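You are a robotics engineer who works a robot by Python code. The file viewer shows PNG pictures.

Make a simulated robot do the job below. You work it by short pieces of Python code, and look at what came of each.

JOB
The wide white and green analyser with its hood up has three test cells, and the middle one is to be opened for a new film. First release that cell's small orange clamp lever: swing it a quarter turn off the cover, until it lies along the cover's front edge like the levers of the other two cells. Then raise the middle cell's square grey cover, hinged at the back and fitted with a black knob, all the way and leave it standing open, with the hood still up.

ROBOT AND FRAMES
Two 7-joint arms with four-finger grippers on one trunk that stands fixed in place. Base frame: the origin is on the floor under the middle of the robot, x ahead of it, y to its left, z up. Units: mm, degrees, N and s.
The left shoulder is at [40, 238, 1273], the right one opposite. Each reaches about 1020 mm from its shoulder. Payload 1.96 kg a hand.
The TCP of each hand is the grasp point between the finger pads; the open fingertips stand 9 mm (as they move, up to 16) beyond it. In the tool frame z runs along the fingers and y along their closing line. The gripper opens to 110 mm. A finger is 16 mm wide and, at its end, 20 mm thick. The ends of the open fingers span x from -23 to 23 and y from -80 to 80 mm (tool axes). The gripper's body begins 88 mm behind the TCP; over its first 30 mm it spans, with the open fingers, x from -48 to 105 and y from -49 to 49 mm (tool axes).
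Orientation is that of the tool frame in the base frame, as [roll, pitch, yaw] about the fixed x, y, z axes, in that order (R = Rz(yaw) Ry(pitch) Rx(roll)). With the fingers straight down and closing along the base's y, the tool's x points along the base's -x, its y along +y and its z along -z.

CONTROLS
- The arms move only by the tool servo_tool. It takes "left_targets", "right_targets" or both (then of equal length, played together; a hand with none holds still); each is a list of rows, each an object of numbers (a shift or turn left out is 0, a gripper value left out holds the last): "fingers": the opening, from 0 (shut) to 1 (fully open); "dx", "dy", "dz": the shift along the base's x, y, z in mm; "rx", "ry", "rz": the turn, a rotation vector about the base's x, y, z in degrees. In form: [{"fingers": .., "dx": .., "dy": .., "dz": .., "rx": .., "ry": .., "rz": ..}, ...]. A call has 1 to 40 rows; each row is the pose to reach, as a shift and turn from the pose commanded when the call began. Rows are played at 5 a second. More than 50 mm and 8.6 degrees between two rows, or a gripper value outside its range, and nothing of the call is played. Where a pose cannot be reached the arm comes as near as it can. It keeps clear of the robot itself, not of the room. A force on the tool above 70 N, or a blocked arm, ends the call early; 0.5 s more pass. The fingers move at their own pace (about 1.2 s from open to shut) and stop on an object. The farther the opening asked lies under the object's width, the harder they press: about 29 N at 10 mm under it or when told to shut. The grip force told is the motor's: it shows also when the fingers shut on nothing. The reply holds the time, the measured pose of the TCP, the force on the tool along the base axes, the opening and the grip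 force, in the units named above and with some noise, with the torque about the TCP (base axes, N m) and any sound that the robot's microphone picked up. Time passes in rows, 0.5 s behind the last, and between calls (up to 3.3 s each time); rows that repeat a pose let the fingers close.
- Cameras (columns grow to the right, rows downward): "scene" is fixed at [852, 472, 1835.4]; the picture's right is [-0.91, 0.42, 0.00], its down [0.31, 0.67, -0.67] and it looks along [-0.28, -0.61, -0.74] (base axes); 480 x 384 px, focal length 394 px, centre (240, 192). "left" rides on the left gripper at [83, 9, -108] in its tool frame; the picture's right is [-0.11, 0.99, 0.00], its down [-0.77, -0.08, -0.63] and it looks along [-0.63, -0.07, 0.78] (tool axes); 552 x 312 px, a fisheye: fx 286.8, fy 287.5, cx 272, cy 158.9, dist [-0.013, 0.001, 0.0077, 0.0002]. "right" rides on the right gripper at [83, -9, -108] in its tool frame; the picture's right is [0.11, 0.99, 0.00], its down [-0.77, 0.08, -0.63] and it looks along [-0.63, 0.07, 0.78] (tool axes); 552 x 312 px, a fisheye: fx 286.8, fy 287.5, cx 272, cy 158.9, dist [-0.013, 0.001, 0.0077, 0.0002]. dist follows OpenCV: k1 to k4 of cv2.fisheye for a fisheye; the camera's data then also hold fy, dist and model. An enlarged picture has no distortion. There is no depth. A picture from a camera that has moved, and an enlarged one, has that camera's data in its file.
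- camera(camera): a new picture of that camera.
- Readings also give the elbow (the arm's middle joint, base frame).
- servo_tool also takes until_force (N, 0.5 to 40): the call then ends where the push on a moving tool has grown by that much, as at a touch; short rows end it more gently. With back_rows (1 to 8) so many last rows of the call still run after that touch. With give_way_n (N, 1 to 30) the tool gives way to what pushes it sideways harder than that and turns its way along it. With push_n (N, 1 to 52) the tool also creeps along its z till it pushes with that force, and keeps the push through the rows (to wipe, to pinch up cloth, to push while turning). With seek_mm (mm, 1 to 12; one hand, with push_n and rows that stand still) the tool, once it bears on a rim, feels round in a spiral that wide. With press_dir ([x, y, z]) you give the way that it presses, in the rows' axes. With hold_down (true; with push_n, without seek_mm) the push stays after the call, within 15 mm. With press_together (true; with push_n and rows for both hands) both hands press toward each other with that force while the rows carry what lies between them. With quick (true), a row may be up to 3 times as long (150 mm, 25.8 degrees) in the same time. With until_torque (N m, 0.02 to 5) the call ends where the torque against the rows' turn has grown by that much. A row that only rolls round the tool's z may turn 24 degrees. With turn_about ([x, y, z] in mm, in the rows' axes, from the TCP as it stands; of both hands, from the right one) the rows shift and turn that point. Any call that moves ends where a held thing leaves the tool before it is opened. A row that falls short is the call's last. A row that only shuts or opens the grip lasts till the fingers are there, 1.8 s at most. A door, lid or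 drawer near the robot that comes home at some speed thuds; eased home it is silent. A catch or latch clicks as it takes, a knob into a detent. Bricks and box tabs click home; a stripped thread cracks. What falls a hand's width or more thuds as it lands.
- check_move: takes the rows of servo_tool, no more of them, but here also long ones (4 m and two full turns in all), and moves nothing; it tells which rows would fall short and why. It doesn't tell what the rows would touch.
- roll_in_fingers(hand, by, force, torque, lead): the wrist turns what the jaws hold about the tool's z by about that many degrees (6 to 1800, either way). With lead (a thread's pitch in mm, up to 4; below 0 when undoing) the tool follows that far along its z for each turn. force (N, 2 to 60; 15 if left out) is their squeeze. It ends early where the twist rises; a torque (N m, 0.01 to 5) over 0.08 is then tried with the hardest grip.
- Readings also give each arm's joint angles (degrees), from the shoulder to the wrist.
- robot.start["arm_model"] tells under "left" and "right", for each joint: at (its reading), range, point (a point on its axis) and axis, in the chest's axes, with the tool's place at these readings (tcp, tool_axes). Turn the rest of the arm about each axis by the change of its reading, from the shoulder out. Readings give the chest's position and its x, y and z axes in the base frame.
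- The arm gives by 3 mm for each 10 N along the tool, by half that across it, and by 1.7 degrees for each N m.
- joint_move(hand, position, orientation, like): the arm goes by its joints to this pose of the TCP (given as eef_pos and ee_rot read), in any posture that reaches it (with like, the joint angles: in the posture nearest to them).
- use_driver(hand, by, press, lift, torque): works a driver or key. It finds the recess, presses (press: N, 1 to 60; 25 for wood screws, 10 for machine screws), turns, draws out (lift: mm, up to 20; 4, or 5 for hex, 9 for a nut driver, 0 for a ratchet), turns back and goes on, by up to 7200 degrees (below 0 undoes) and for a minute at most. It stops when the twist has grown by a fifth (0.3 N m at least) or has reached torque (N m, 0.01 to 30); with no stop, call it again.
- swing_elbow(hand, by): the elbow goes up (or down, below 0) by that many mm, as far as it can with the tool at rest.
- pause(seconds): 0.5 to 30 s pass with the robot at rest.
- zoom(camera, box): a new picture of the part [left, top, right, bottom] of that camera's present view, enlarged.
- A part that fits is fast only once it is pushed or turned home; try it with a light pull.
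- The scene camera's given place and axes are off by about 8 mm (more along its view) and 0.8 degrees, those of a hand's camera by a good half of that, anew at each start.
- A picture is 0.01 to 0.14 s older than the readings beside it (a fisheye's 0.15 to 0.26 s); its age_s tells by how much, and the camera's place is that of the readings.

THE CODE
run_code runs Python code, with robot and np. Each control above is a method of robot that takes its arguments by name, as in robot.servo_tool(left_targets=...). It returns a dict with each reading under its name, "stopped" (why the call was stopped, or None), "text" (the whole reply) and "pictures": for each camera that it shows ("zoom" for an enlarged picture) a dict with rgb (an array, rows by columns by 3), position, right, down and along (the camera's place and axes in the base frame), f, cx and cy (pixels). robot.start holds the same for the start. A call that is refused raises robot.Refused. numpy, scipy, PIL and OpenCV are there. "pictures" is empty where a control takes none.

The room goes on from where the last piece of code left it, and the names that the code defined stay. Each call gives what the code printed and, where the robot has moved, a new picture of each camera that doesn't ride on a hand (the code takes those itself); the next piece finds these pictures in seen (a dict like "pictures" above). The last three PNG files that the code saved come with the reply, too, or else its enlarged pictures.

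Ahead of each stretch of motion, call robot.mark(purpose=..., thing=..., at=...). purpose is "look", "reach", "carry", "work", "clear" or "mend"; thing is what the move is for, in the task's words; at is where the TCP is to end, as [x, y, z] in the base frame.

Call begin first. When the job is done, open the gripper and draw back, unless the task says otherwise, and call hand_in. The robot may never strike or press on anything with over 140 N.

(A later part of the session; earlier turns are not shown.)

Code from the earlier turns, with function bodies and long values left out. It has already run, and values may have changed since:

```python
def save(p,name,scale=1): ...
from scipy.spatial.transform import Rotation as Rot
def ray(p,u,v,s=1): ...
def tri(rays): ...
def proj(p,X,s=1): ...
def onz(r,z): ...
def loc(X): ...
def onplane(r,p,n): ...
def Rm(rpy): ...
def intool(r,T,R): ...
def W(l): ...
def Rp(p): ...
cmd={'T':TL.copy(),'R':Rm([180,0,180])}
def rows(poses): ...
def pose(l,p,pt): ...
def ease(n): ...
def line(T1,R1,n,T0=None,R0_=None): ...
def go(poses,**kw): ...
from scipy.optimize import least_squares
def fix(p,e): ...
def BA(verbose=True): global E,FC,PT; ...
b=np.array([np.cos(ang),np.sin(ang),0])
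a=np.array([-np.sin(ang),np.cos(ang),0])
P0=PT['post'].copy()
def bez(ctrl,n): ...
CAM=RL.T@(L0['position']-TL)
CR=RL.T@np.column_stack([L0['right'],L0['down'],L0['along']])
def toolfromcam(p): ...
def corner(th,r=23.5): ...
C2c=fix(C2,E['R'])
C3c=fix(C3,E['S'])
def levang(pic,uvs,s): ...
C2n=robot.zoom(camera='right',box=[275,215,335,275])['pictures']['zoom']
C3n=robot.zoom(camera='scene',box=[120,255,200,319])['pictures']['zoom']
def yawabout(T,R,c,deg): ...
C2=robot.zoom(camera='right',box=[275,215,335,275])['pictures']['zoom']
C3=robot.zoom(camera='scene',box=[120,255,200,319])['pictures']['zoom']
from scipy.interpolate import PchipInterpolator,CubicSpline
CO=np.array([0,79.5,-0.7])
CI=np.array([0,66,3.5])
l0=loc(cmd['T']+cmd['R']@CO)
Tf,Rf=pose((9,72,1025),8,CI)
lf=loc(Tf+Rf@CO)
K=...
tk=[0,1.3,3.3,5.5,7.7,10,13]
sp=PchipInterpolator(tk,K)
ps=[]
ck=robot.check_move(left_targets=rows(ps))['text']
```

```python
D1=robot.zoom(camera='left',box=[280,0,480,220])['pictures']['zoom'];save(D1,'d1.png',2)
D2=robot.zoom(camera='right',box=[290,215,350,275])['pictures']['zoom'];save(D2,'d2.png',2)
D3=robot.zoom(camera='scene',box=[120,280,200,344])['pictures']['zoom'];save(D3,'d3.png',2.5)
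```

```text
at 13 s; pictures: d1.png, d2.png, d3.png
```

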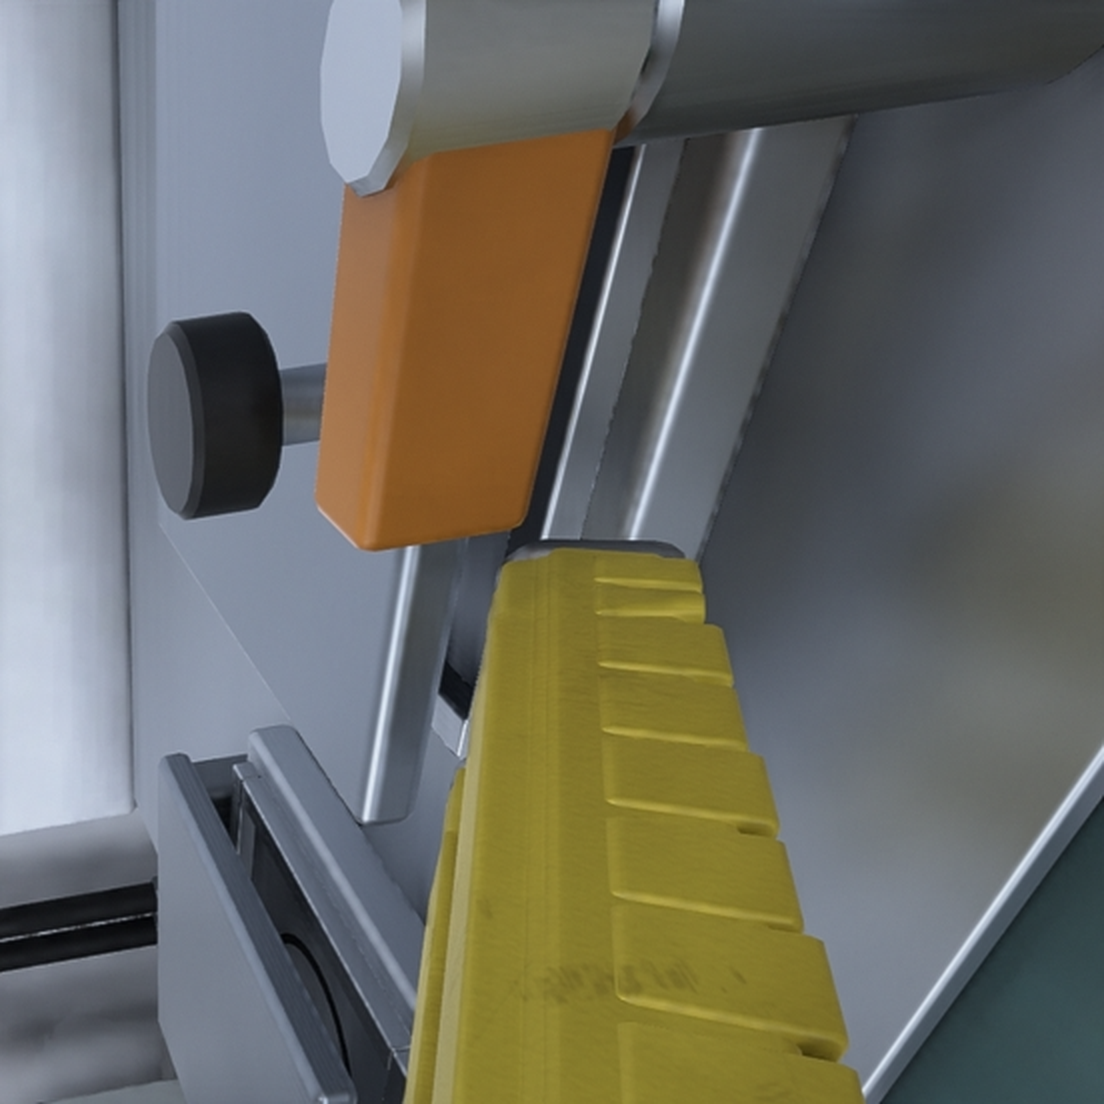

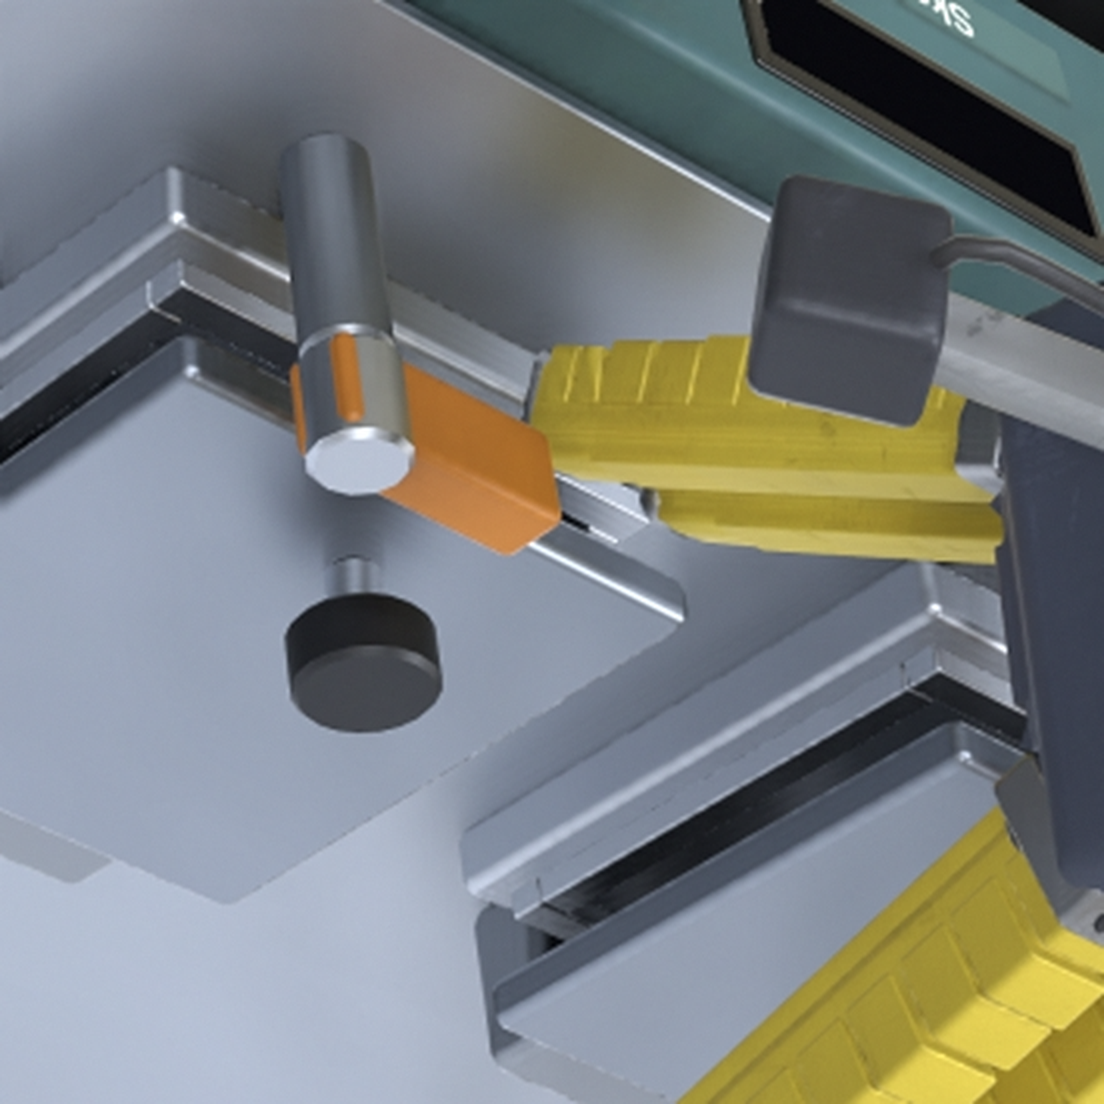

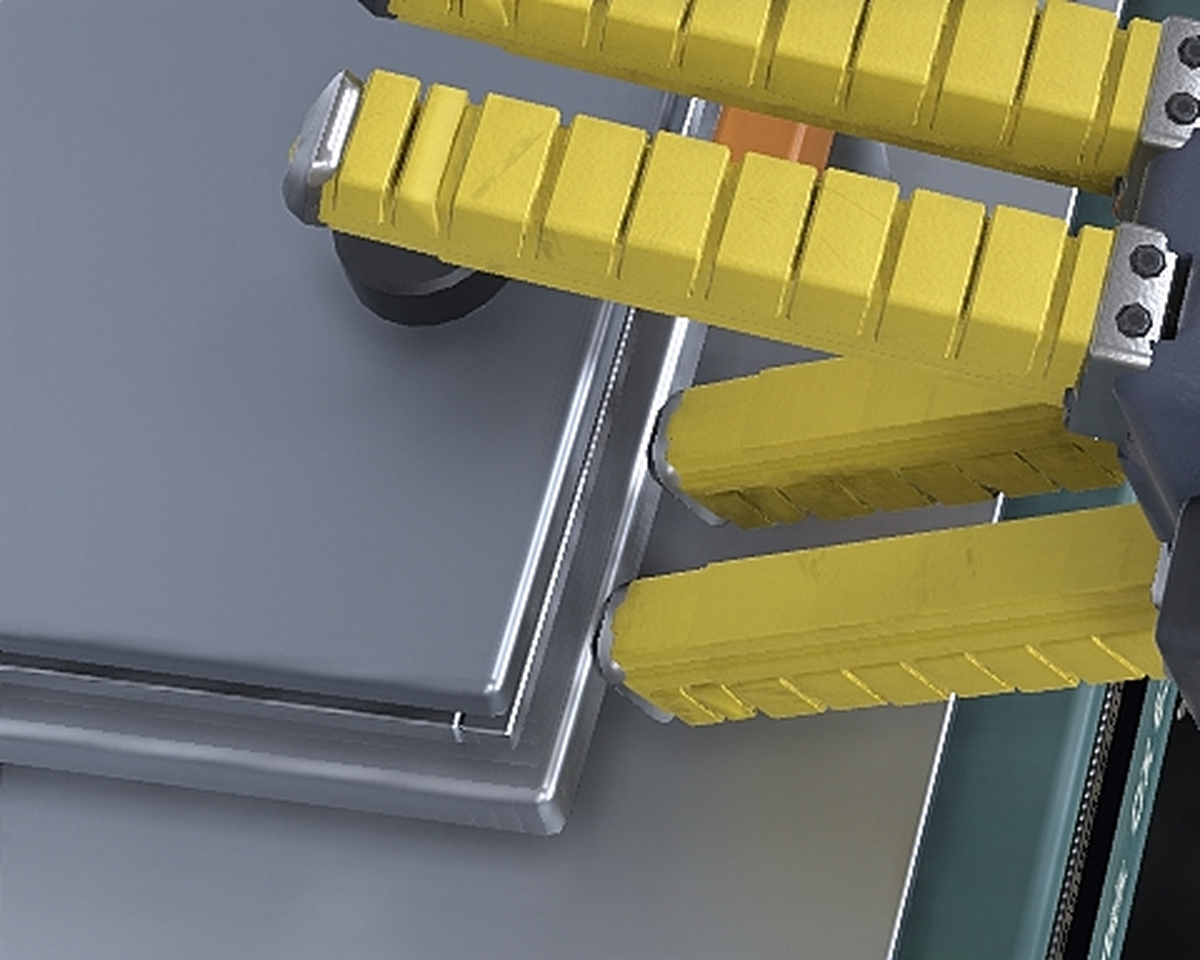

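```python
from PIL import ImageDraw
D2c=fix(D2,E['R']);D3c=fix(D3,E['S']);D1c=fix(D1,E['L'])
Td,Rd=toolfromcam(D1);print('reading-cmd',Td-cmd['T'],'CI',loc(Td+Rd@CI))
wo={'knob':(170,420),'FL':(368,819),'BL':(160,523),'LBR':(160,760),'post':(360,82)}
for n,uv in wo.items(): print(n,proj(D1c,PT[n],2),uv)
fo=[(D2c,2,FC*[1,1,1],(553,347)),(D3c,2.5,FC*[-1,1,1],(692,725)),(D3c,2.5,FC*[-1,-1,1],(337,178))]
for p,s,f,uv in fo: print(proj(p,Td+Rd@f,s),uv)
def camat(p,T,R):
    q=dict(p);q['position']=T+R@CAM;q['right'],q['down'],q['along']=(R@CR).T;return fix(q,E['L'])
def res(x):
    T=Td+x[:3];R=Rot.from_rotvec(x[3:],degrees=True).as_matrix()@Rd;c=camat(D1,T,R);o=[]
    for n,uv in wo.items(): o.extend((proj(c,PT[n],2)-uv)/2/c['f']*((PT[n]-c['position'])@c['along'])/0.7)
    for p,s,f,uv in fo:
        X=T+R@f;o.extend((proj(p,X,s)-uv)/s/p['f']*((X-p['position'])@p['along'])/0.7)
    o.extend(x[:3]/3);o.extend(x[3:]/0.4);return np.array(o)
s=least_squares(res,np.zeros(6));print(s.x,s.fun)
T=Td+s.x[:3];R=Rot.from_rotvec(s.x[3:],degrees=True).as_matrix()@Rd;print('CI',loc(T+R@CI))
c=camat(D1,T,R)
for nm,uv,bb in [('cover lower edge',(412,812),19.3),('cover lower edge',(462,570),19.3),('cover top',(390,680),20),('rail top',(547,535),22.3),('rail top',(637,160),22.3),('rail bottom',(585,530),22.3),('base top',(636,530),16.3),('base bottom',(705,550),15.7)]:
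    print(nm,loc(onplane(ray(c,*uv,2),W((bb,0,0)),b)))
for nm,uv in [('pad tip',(503,565)),('cap in',(535,541)),('cap out',(672,543))]:
    print(nm,loc(onplane(ray(c,*uv,2),T+R@[21.5,0,0],R[:,0])))
```

```text
reading-cmd [-0.42  1.1   0.08] CI [   8.25   72.92 1025.07]
knob [138.76 417.28] (170, 420)
FL [341.47 815.84] (368, 819)
BL [144.54 522.8 ] (160, 523)
LBR [148.87 757.76] (160, 760)
post [307.02  49.44] (360, 82)
[560.73 333.7 ] (553, 347)
[695.42 751.92] (692, 725)
[344.06 202.47] (337, 178)
[-0.51 -1.62  3.99 -0.13  0.15  0.31] [-0.28  1.15 -0.71  0.55 -0.08  0.78  0.29 -0.56 -0.05 -1.28  0.23  0.86  0.3   0.39  0.24 -0.2  -0.17 -0.54  1.33 -0.32  0.37  0.77]
CI [   8.61   71.03 1029.07]
cover lower edge [  19.3    98.41 1030.13]
cover lower edge [  19.3    57.54 1029.83]
cover top [  20.     73.51 1036.97]
rail top [  22.3    56.04 1016.89]
rail top [  22.3    13.38 1017.3 ]
rail bottom [  22.3    56.19 1011.58]
base top [  16.3    54.07 1008.96]
base bottom [ 15.7   58.21 998.7 ]
pad tip [   4.8    49.51 1033.73]
cap in [   9.27   49.53 1027.38]
cap out [   3.68   49.5  1014.07]
at 13 s; pictures: none, as the robot has not moved
```

```python
OFF=np.array([0,-1,3.6])
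ls=[(12.5,71,1026),(16.5,71,1025),(20,71,1024.8),(23,71,1025),(24.5,71,1027.5),(26,71,1031),(27.5,71,1035),(29,71,1039)]
ps=[pose(np.array(l)-OFF,8,CI) for l in ls]
robot.mark(purpose='work',thing="the middle cell's square grey cover",at=[float(v) for v in ps[-1][0]])
r=go(ps,until_force=9)
```

```text
t: 14.9
left_eef_pos: [875.9, 46.2, 1099.7]
left_ee_rot: [-98.3, 0.0, -121.9]
left_ft_force: [-2.5, 1.4, -2.0]
left_wrist_torque: [0.08, 0.13, -0.05]
left_width: 110.7
left_finger_force: 2.2
left_joint angles: [58.1, 20.1, -52.0, 75.9, -155.4, 28.1, -75.7]
left_elbow: [412.1, 367.0, 1065.3]
left joints allow a turn about the tool's z of: [120.0, -320.0]
stopped None err [-0.24  0.26 -1.54] [ 0.16  0.25 -0.04]
at 15 s; pictures: scene
```

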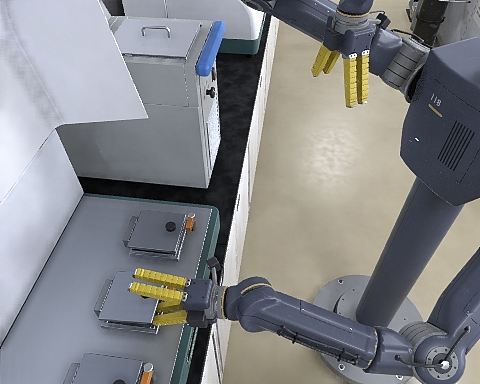

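```python
E1=robot.zoom(camera='left',box=[280,0,480,220])['pictures']['zoom'];save(E1,'e1.png',2)
E2=robot.zoom(camera='right',box=[290,215,350,275])['pictures']['zoom'];save(E2,'e2.png',2)
E3=robot.zoom(camera='scene',box=[90,265,190,345])['pictures']['zoom'];save(E3,'e3.png',2.5)
```

```text
at 15 s; pictures: e1.png, e2.png, e3.png
```

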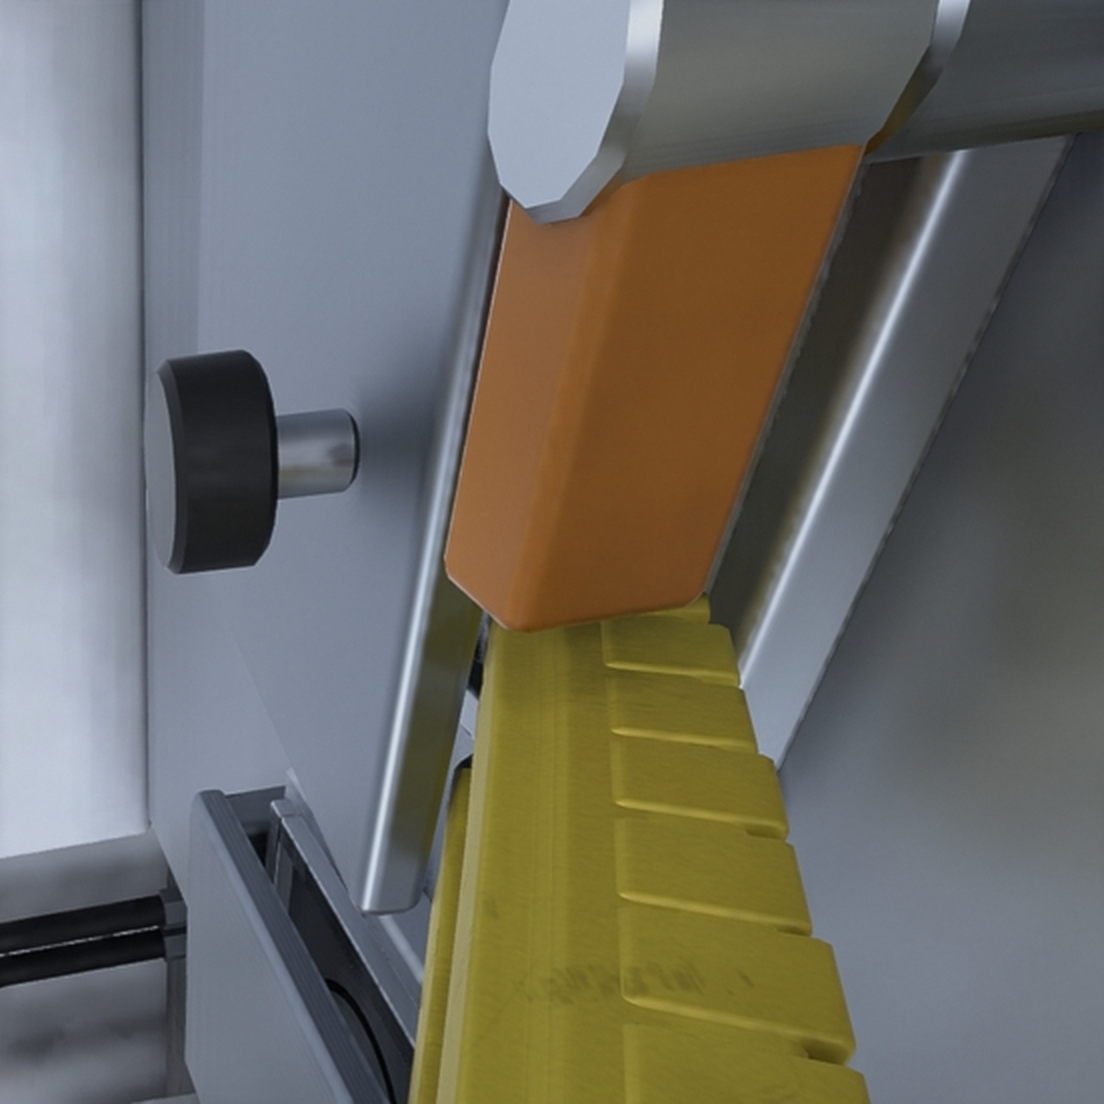

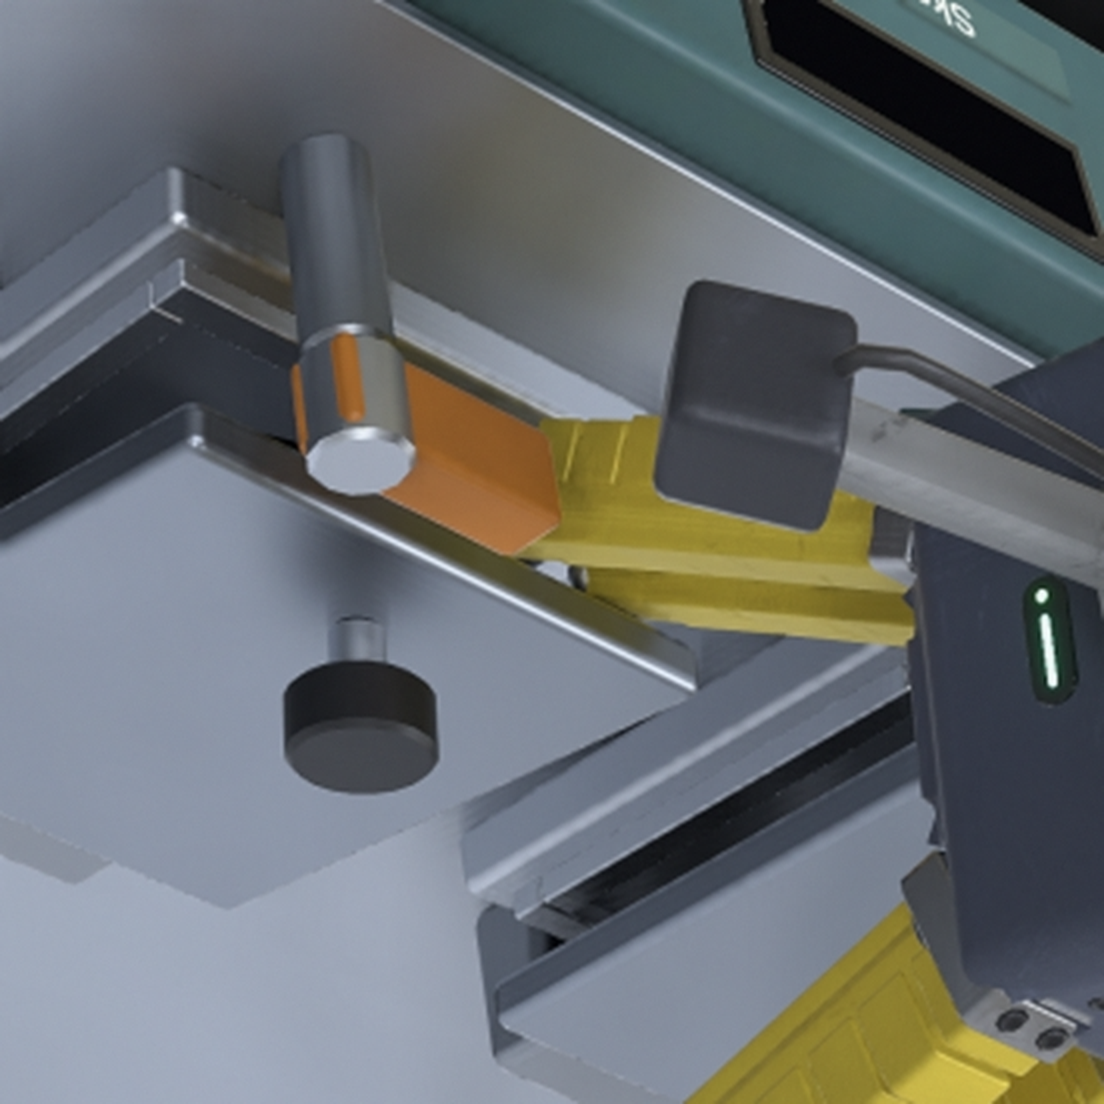

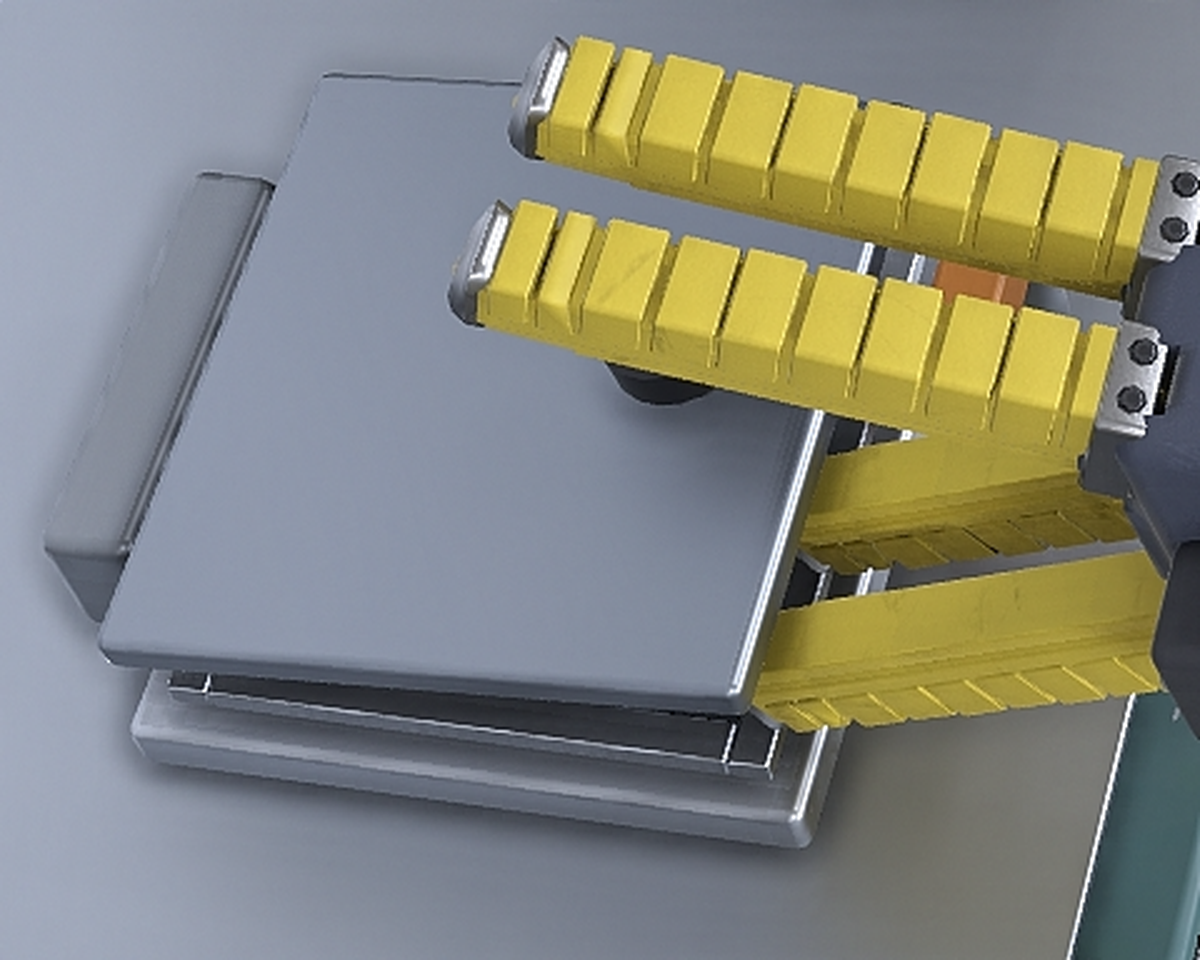

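```python
H=np.array([145.,1031])
def arc(th,rad,aa): 
    t=np.radians(th);return np.array([H[0]-rad*np.cos(t),aa,H[1]+rad*np.sin(t)])
ths=np.linspace(4,72,19)[1:]
ls=[arc(t,np.interp(t,[4,35,72],[116.3,109,107]),np.interp(t,[25,72],[71,54])) for t in ths]
ps=[pose(l-OFF,8,CI) for l in ls]
ext=[pose(arc(t,107,46)-OFF,8,CI) for t in (85,95,105,110,115)]
print(robot.check_move(left_targets=rows(ps+ext))['text'])
ck=robot.check_move(left_targets=rows(ps))['text'];print(ck)
if 'every row' in ck:
    robot.mark(purpose='work',thing="the middle cell's square grey cover",at=[float(v) for v in ps[-1][0]])
    r=go(ps,until_force=12)
```

```text
left hand would fall short: row 23 (row 23: the arm is stretched; short by 5.0 mm and 0.0 degrees; another posture of the arm reaches the last pose)
every row is in reach
t: 20.6
left_eef_pos: [937.4, -12.9, 1194.7]
left_ee_rot: [-98.0, 0.1, -121.9]
left_ft_force: [-0.3, 0.9, -1.2]
left_wrist_torque: [0.04, 0.05, -0.02]
left_width: 110.4
left_finger_force: 0.3
left_joint angles: [72.3, 10.7, -56.6, 58.3, -144.4, 27.0, -81.2]
left_elbow: [466.6, 293.0, 1153.4]
left joints allow a turn about the tool's z of: [150.0, -310.0]
stopped None err [-0.21 -0.62 -0.31] [ 0.08 -0.05 -0.04]
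at 21 s; pictures: scene
```

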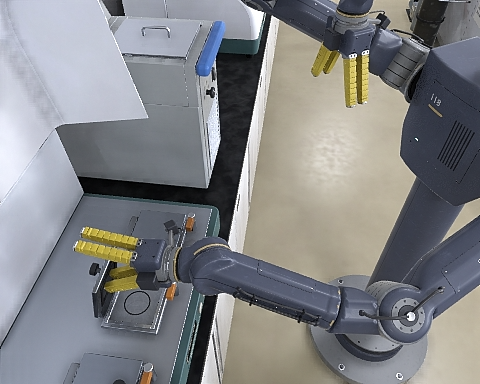

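```python
H1=robot.camera(camera='left')['pictures']['left'];save(H1,'h1.png',2)
H2=robot.zoom(camera='right',box=[255,215,350,310])['pictures']['zoom'];save(H2,'h2.png',2)
H3=robot.zoom(camera='scene',box=[65,235,195,339])['pictures']['zoom'];save(H3,'h3.png',2.5)
```

```text
at 21 s; pictures: h1.png, h2.png, h3.png
```

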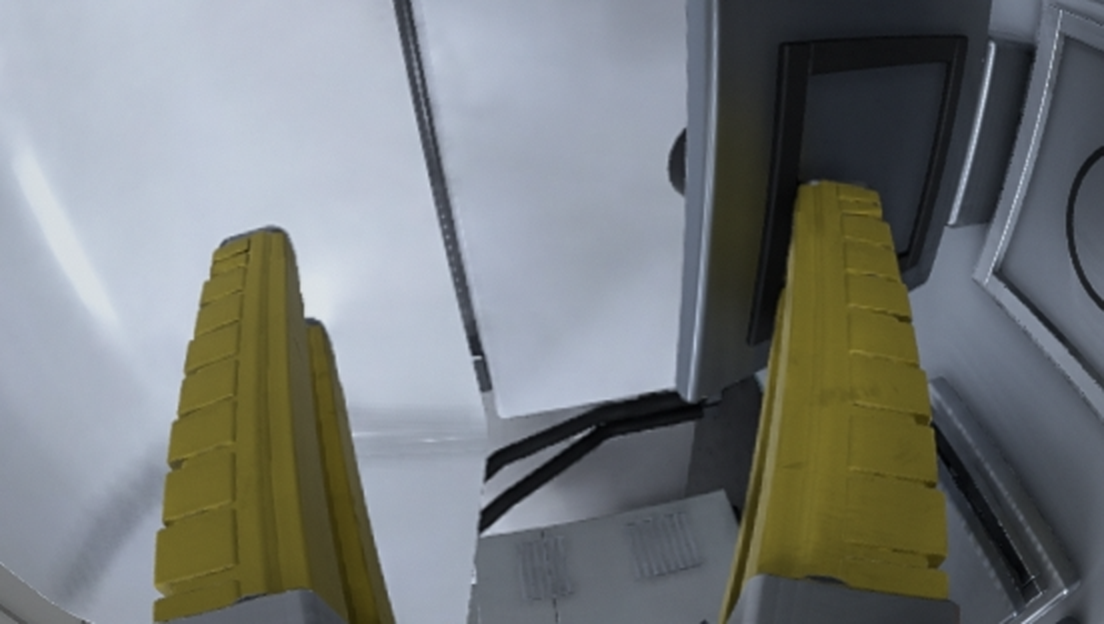

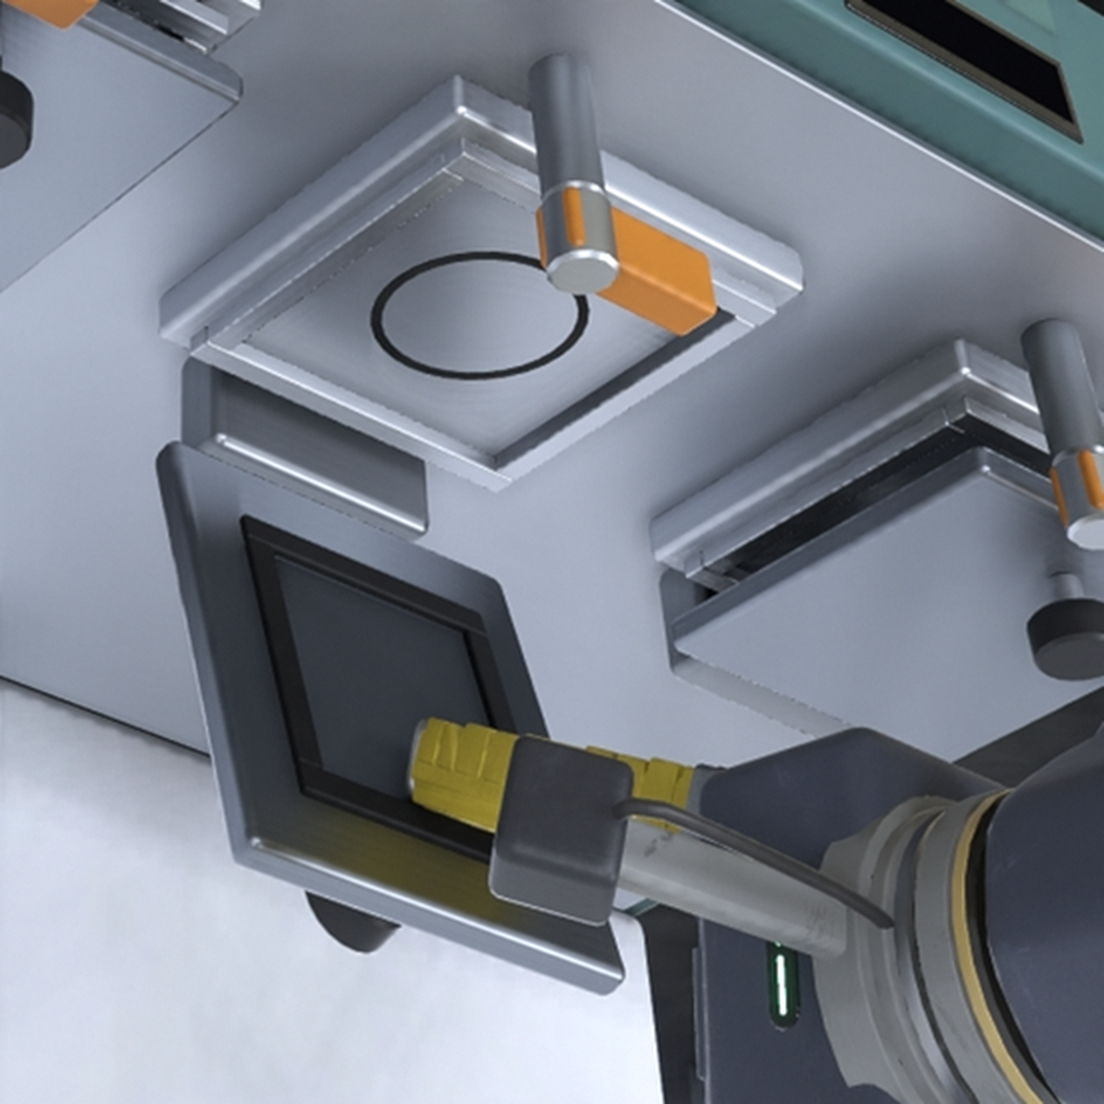

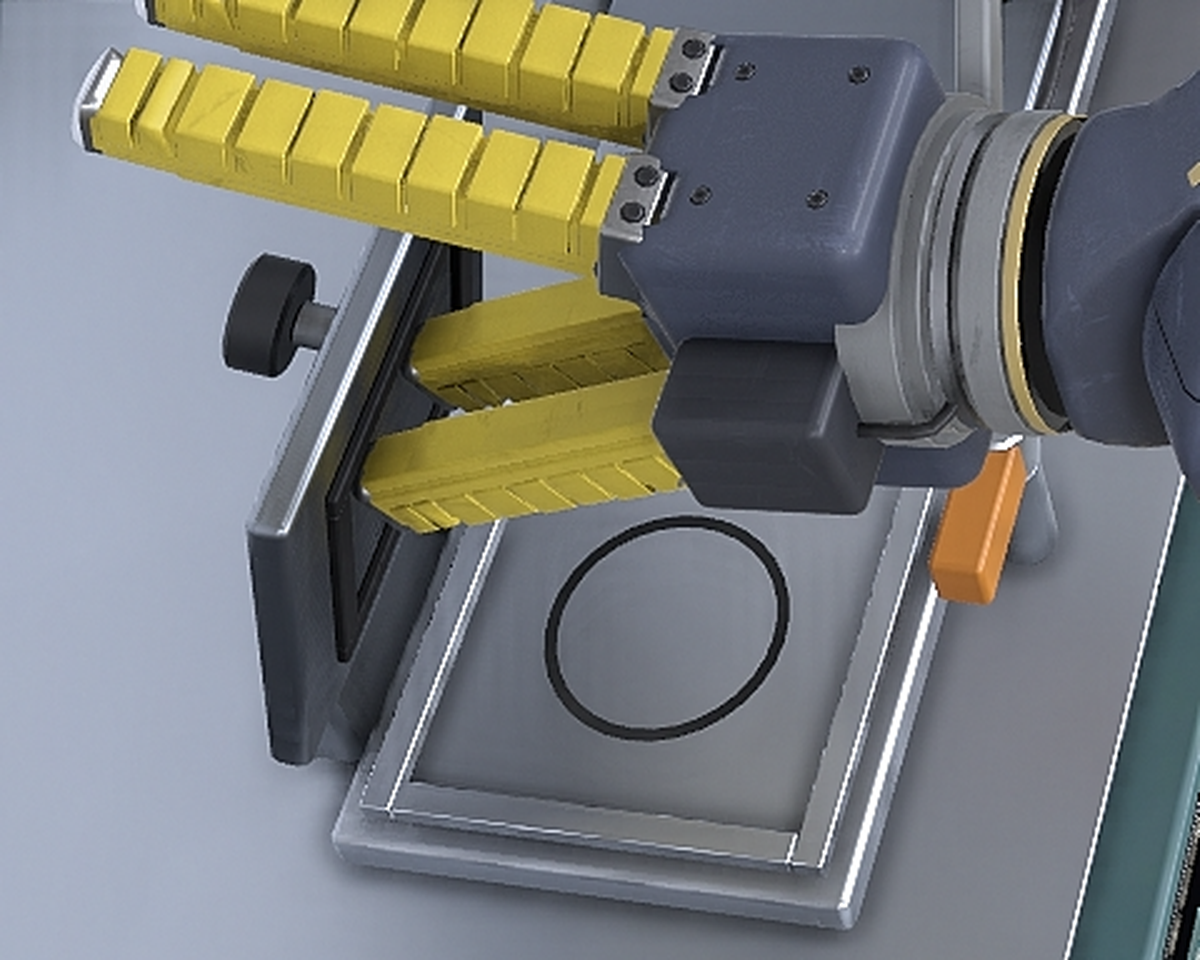

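```python
H2c=fix(H2,E['R']);H3c=fix(H3,E['S'])
def ona(p,uv,s,aa): return loc(onplane(ray(p,*uv,s),W((0,aa,0)),a))
fl=ona(H3c,(248,530),2.5,100.5);bl=ona(H3c,(272,760),2.5,100.5)
fr=ona(H2c,(236,861),2,-16.5);br=ona(H2c,(157,458),2,-16.5);fl2=ona(H2c,(609,995),2,100.5)
print(fl,bl,fr,br,fl2, loc(tri([ray(H3c,248,530,2.5),ray(H2c,609,995,2)])[0]))
for f,k in((fl,bl),(fr,br)):
    th=np.arctan2(f[2]-k[2],k[0]-f[0]);Q=np.array([[np.cos(th),np.sin(th)],[-np.sin(th),np.cos(th)]])
    m1=(f+k)[[0,2]]/2;m0=np.array([80,1037.7])
    print(np.degrees(th),np.linalg.solve(np.eye(2)-Q,m1-Q@m0))
print('nose',ona(H3c,(360,488),2.5,54+20),ona(H2c,(409,772),2,54-21),ls[-1])
print('gasket',ona(H3c,(336,515),2.5,83),ona(H3c,(345,660),2.5,83),ona(H2c,(302,792),2,1),ona(H2c,(323,768),2,8))
```

```text
[ 118.67  100.5  1160.21] [ 147.6   100.5  1044.18] [ 113.77  -16.5  1160.69] [ 146.43  -16.5  1044.27] [ 113.3   100.5  1160.84] [ 116.65  101.9  1160.66]
75.99609732979793 [ 147.85 1035.94]
74.32871174993264 [ 147.78 1037.04]
nose [ 112.56   74.   1131.3 ] [ 107.65   33.   1128.09] [ 111.94   54.   1132.76]
gasket [ 113.3    83.   1135.68] [ 131.39   83.   1063.37] [ 110.45    1.   1141.16] [ 110.72    8.   1133.33]
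at 21 s; pictures: none, as the robot has not moved
```

```python
H=np.array([147.8,1036.])
l0=ls[-1];r0=np.hypot(H[0]-l0[0],l0[2]-H[1]);t0=np.degrees(np.arctan2(l0[2]-H[1],H[0]-l0[0]));print(r0,t0)
ths=list(t0+np.array([2.5,5,7.5,10,12]))+list(t0+12+1.4*np.arange(1,20))
ps=[pose(arc(t,r0,54)-OFF,8,CI) for t in ths];print(ths[-1]-t0+75)
ck=robot.check_move(left_targets=rows(ps))['text'];print(ck)
if 'every row' in ck:
    robot.mark(purpose='work',thing="the middle cell's square grey cover",at=[float(v) for v in ps[-1][0]])
    r=go(ps,until_force=4)
```

```text
103.1957969618611 69.6629863747763
113.6
every row is in reach
t: 24.8
left_eef_pos: [979.9, -39.8, 1200.0]
left_ee_rot: [-98.1, 0.0, -122.0]
left_ft_force: [-2.8, 0.3, -0.6]
left_wrist_torque: [0.08, 0.15, 0.04]
left_width: 110.4
left_finger_force: 0.1
left_joint angles: [79.3, 2.7, -63.0, 37.8, -117.6, 17.5, -98.8]
left_elbow: [480.2, 231.0, 1206.8]
left joints allow a turn about the tool's z of: [170.0, -320.0]
stopped in row 19 (left hand): the force on the tool changed by as much as was asked; the commanded pose now lies on the row's line, as far along as the tool got
stopped stopped in row 19 (left hand): the force on the tool changed by as much as was asked; the commanded pose now lies on the row's line, as far along as the tool got err [-15.64   8.48   3.76] [ 0.05  0.08 -0.14]
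at 25 s; pictures: scene
```

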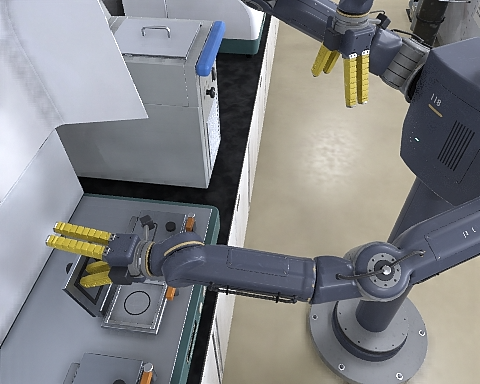

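```python
J1=robot.camera(camera='left')['pictures']['left'];save(J1,'h1.png',2)
J2=robot.zoom(camera='right',box=[240,215,335,310])['pictures']['zoom'];save(J2,'h2.png',2)
J3=robot.zoom(camera='scene',box=[45,230,175,334])['pictures']['zoom'];save(J3,'h3.png',2.5)
```

```text
at 25 s; pictures: h1.png, h2.png, h3.png
```

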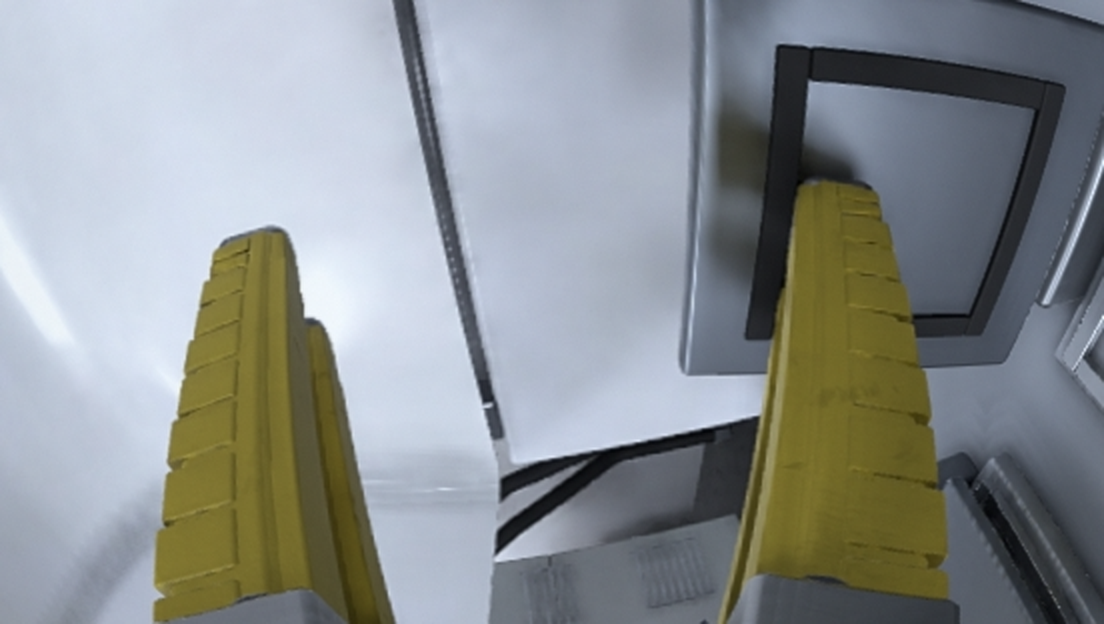

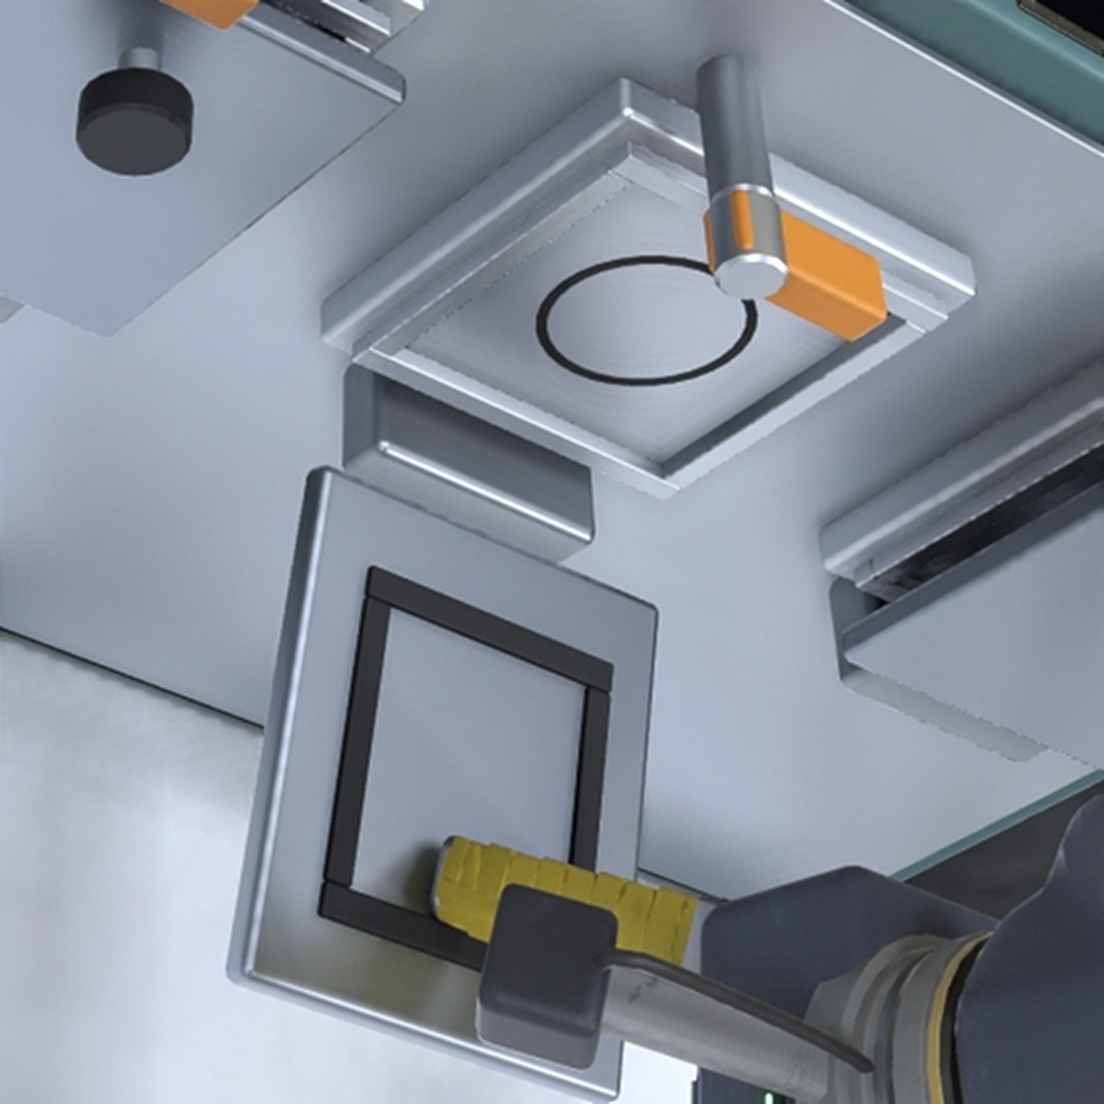

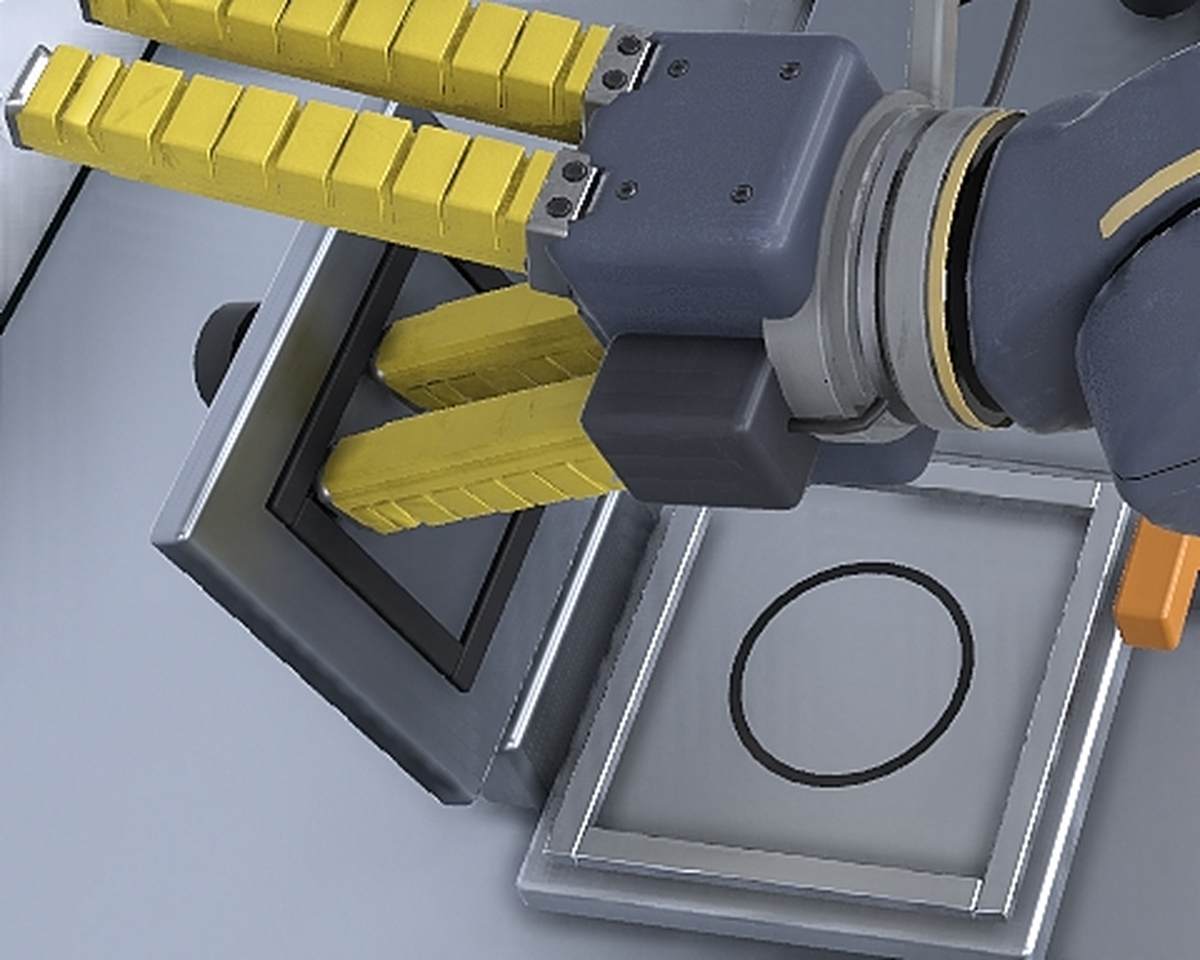

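```python
J2c=fix(J2,E['R']);J3c=fix(J3,E['S'])
for f,k in ((ona(J3c,(151,540),2.5,100.5),ona(J3c,(444,803),2.5,100.5)),(ona(J2c,(227,975),2,-16.5),ona(J2c,(308,472),2,-16.5))):
    print(f,k,np.degrees(np.arctan2(f[2]-k[2],k[0]-f[0])))
print(loc(cmd['T']+cmd['R']@CI)+OFF)
```

```text
[ 179.78  100.5  1160.87] [ 150.35  100.5  1045.11] 104.26363814161245
[ 178.99  -16.5  1161.05] [ 151.04  -16.5  1043.89] 103.41906881294837
[ 162.27   52.96 1137.77]
at 25 s; pictures: none, as the robot has not moved
```

```python
T1,R1=pose((-85,54,1185),8,CI)
ps=line(T1,R1,9)
ck=robot.check_move(left_targets=rows(ps))['text'];print(ck)
if 'every row' in ck:
    robot.mark(purpose='clear',thing="the middle cell's square grey cover",at=[float(v) for v in T1])
    r=go(ps)
```

```text
every row is in reach
t: 27.1
left_eef_pos: [770.6, 91.7, 1250.9]
left_ee_rot: [-97.7, 0.0, -121.9]
left_ft_force: [-0.5, 0.2, 0.8]
left_wrist_torque: [-0.01, 0.02, -0.01]
left_width: 110.4
left_finger_force: 0.2
left_joint angles: [65.6, 34.0, -51.9, 104.5, -161.1, 51.5, -66.4]
left_elbow: [396.9, 464.2, 1132.0]
left joints allow a turn about the tool's z of: [120.0, -270.0]
stopped None err [0.79 0.88 0.06] [-0.16 -0.25 -0.04]
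at 27 s; pictures: scene
```

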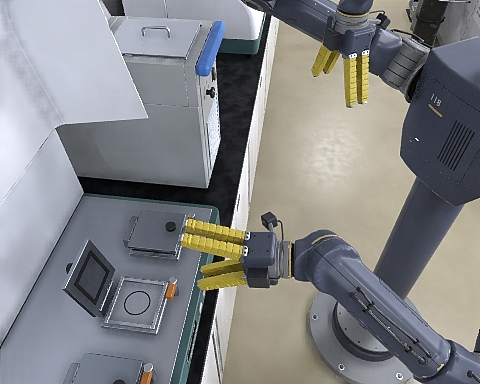

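```python
K1=robot.camera(camera='left')['pictures']['left'];save(K1,'k1.png',2)
K2=robot.zoom(camera='right',box=[240,215,335,310])['pictures']['zoom'];save(K2,'k2.png',2)
K3=robot.zoom(camera='scene',box=[55,230,185,334])['pictures']['zoom'];save(K3,'k3.png',2.5)
```

```text
at 27 s; pictures: k1.png, k2.png, k3.png
```

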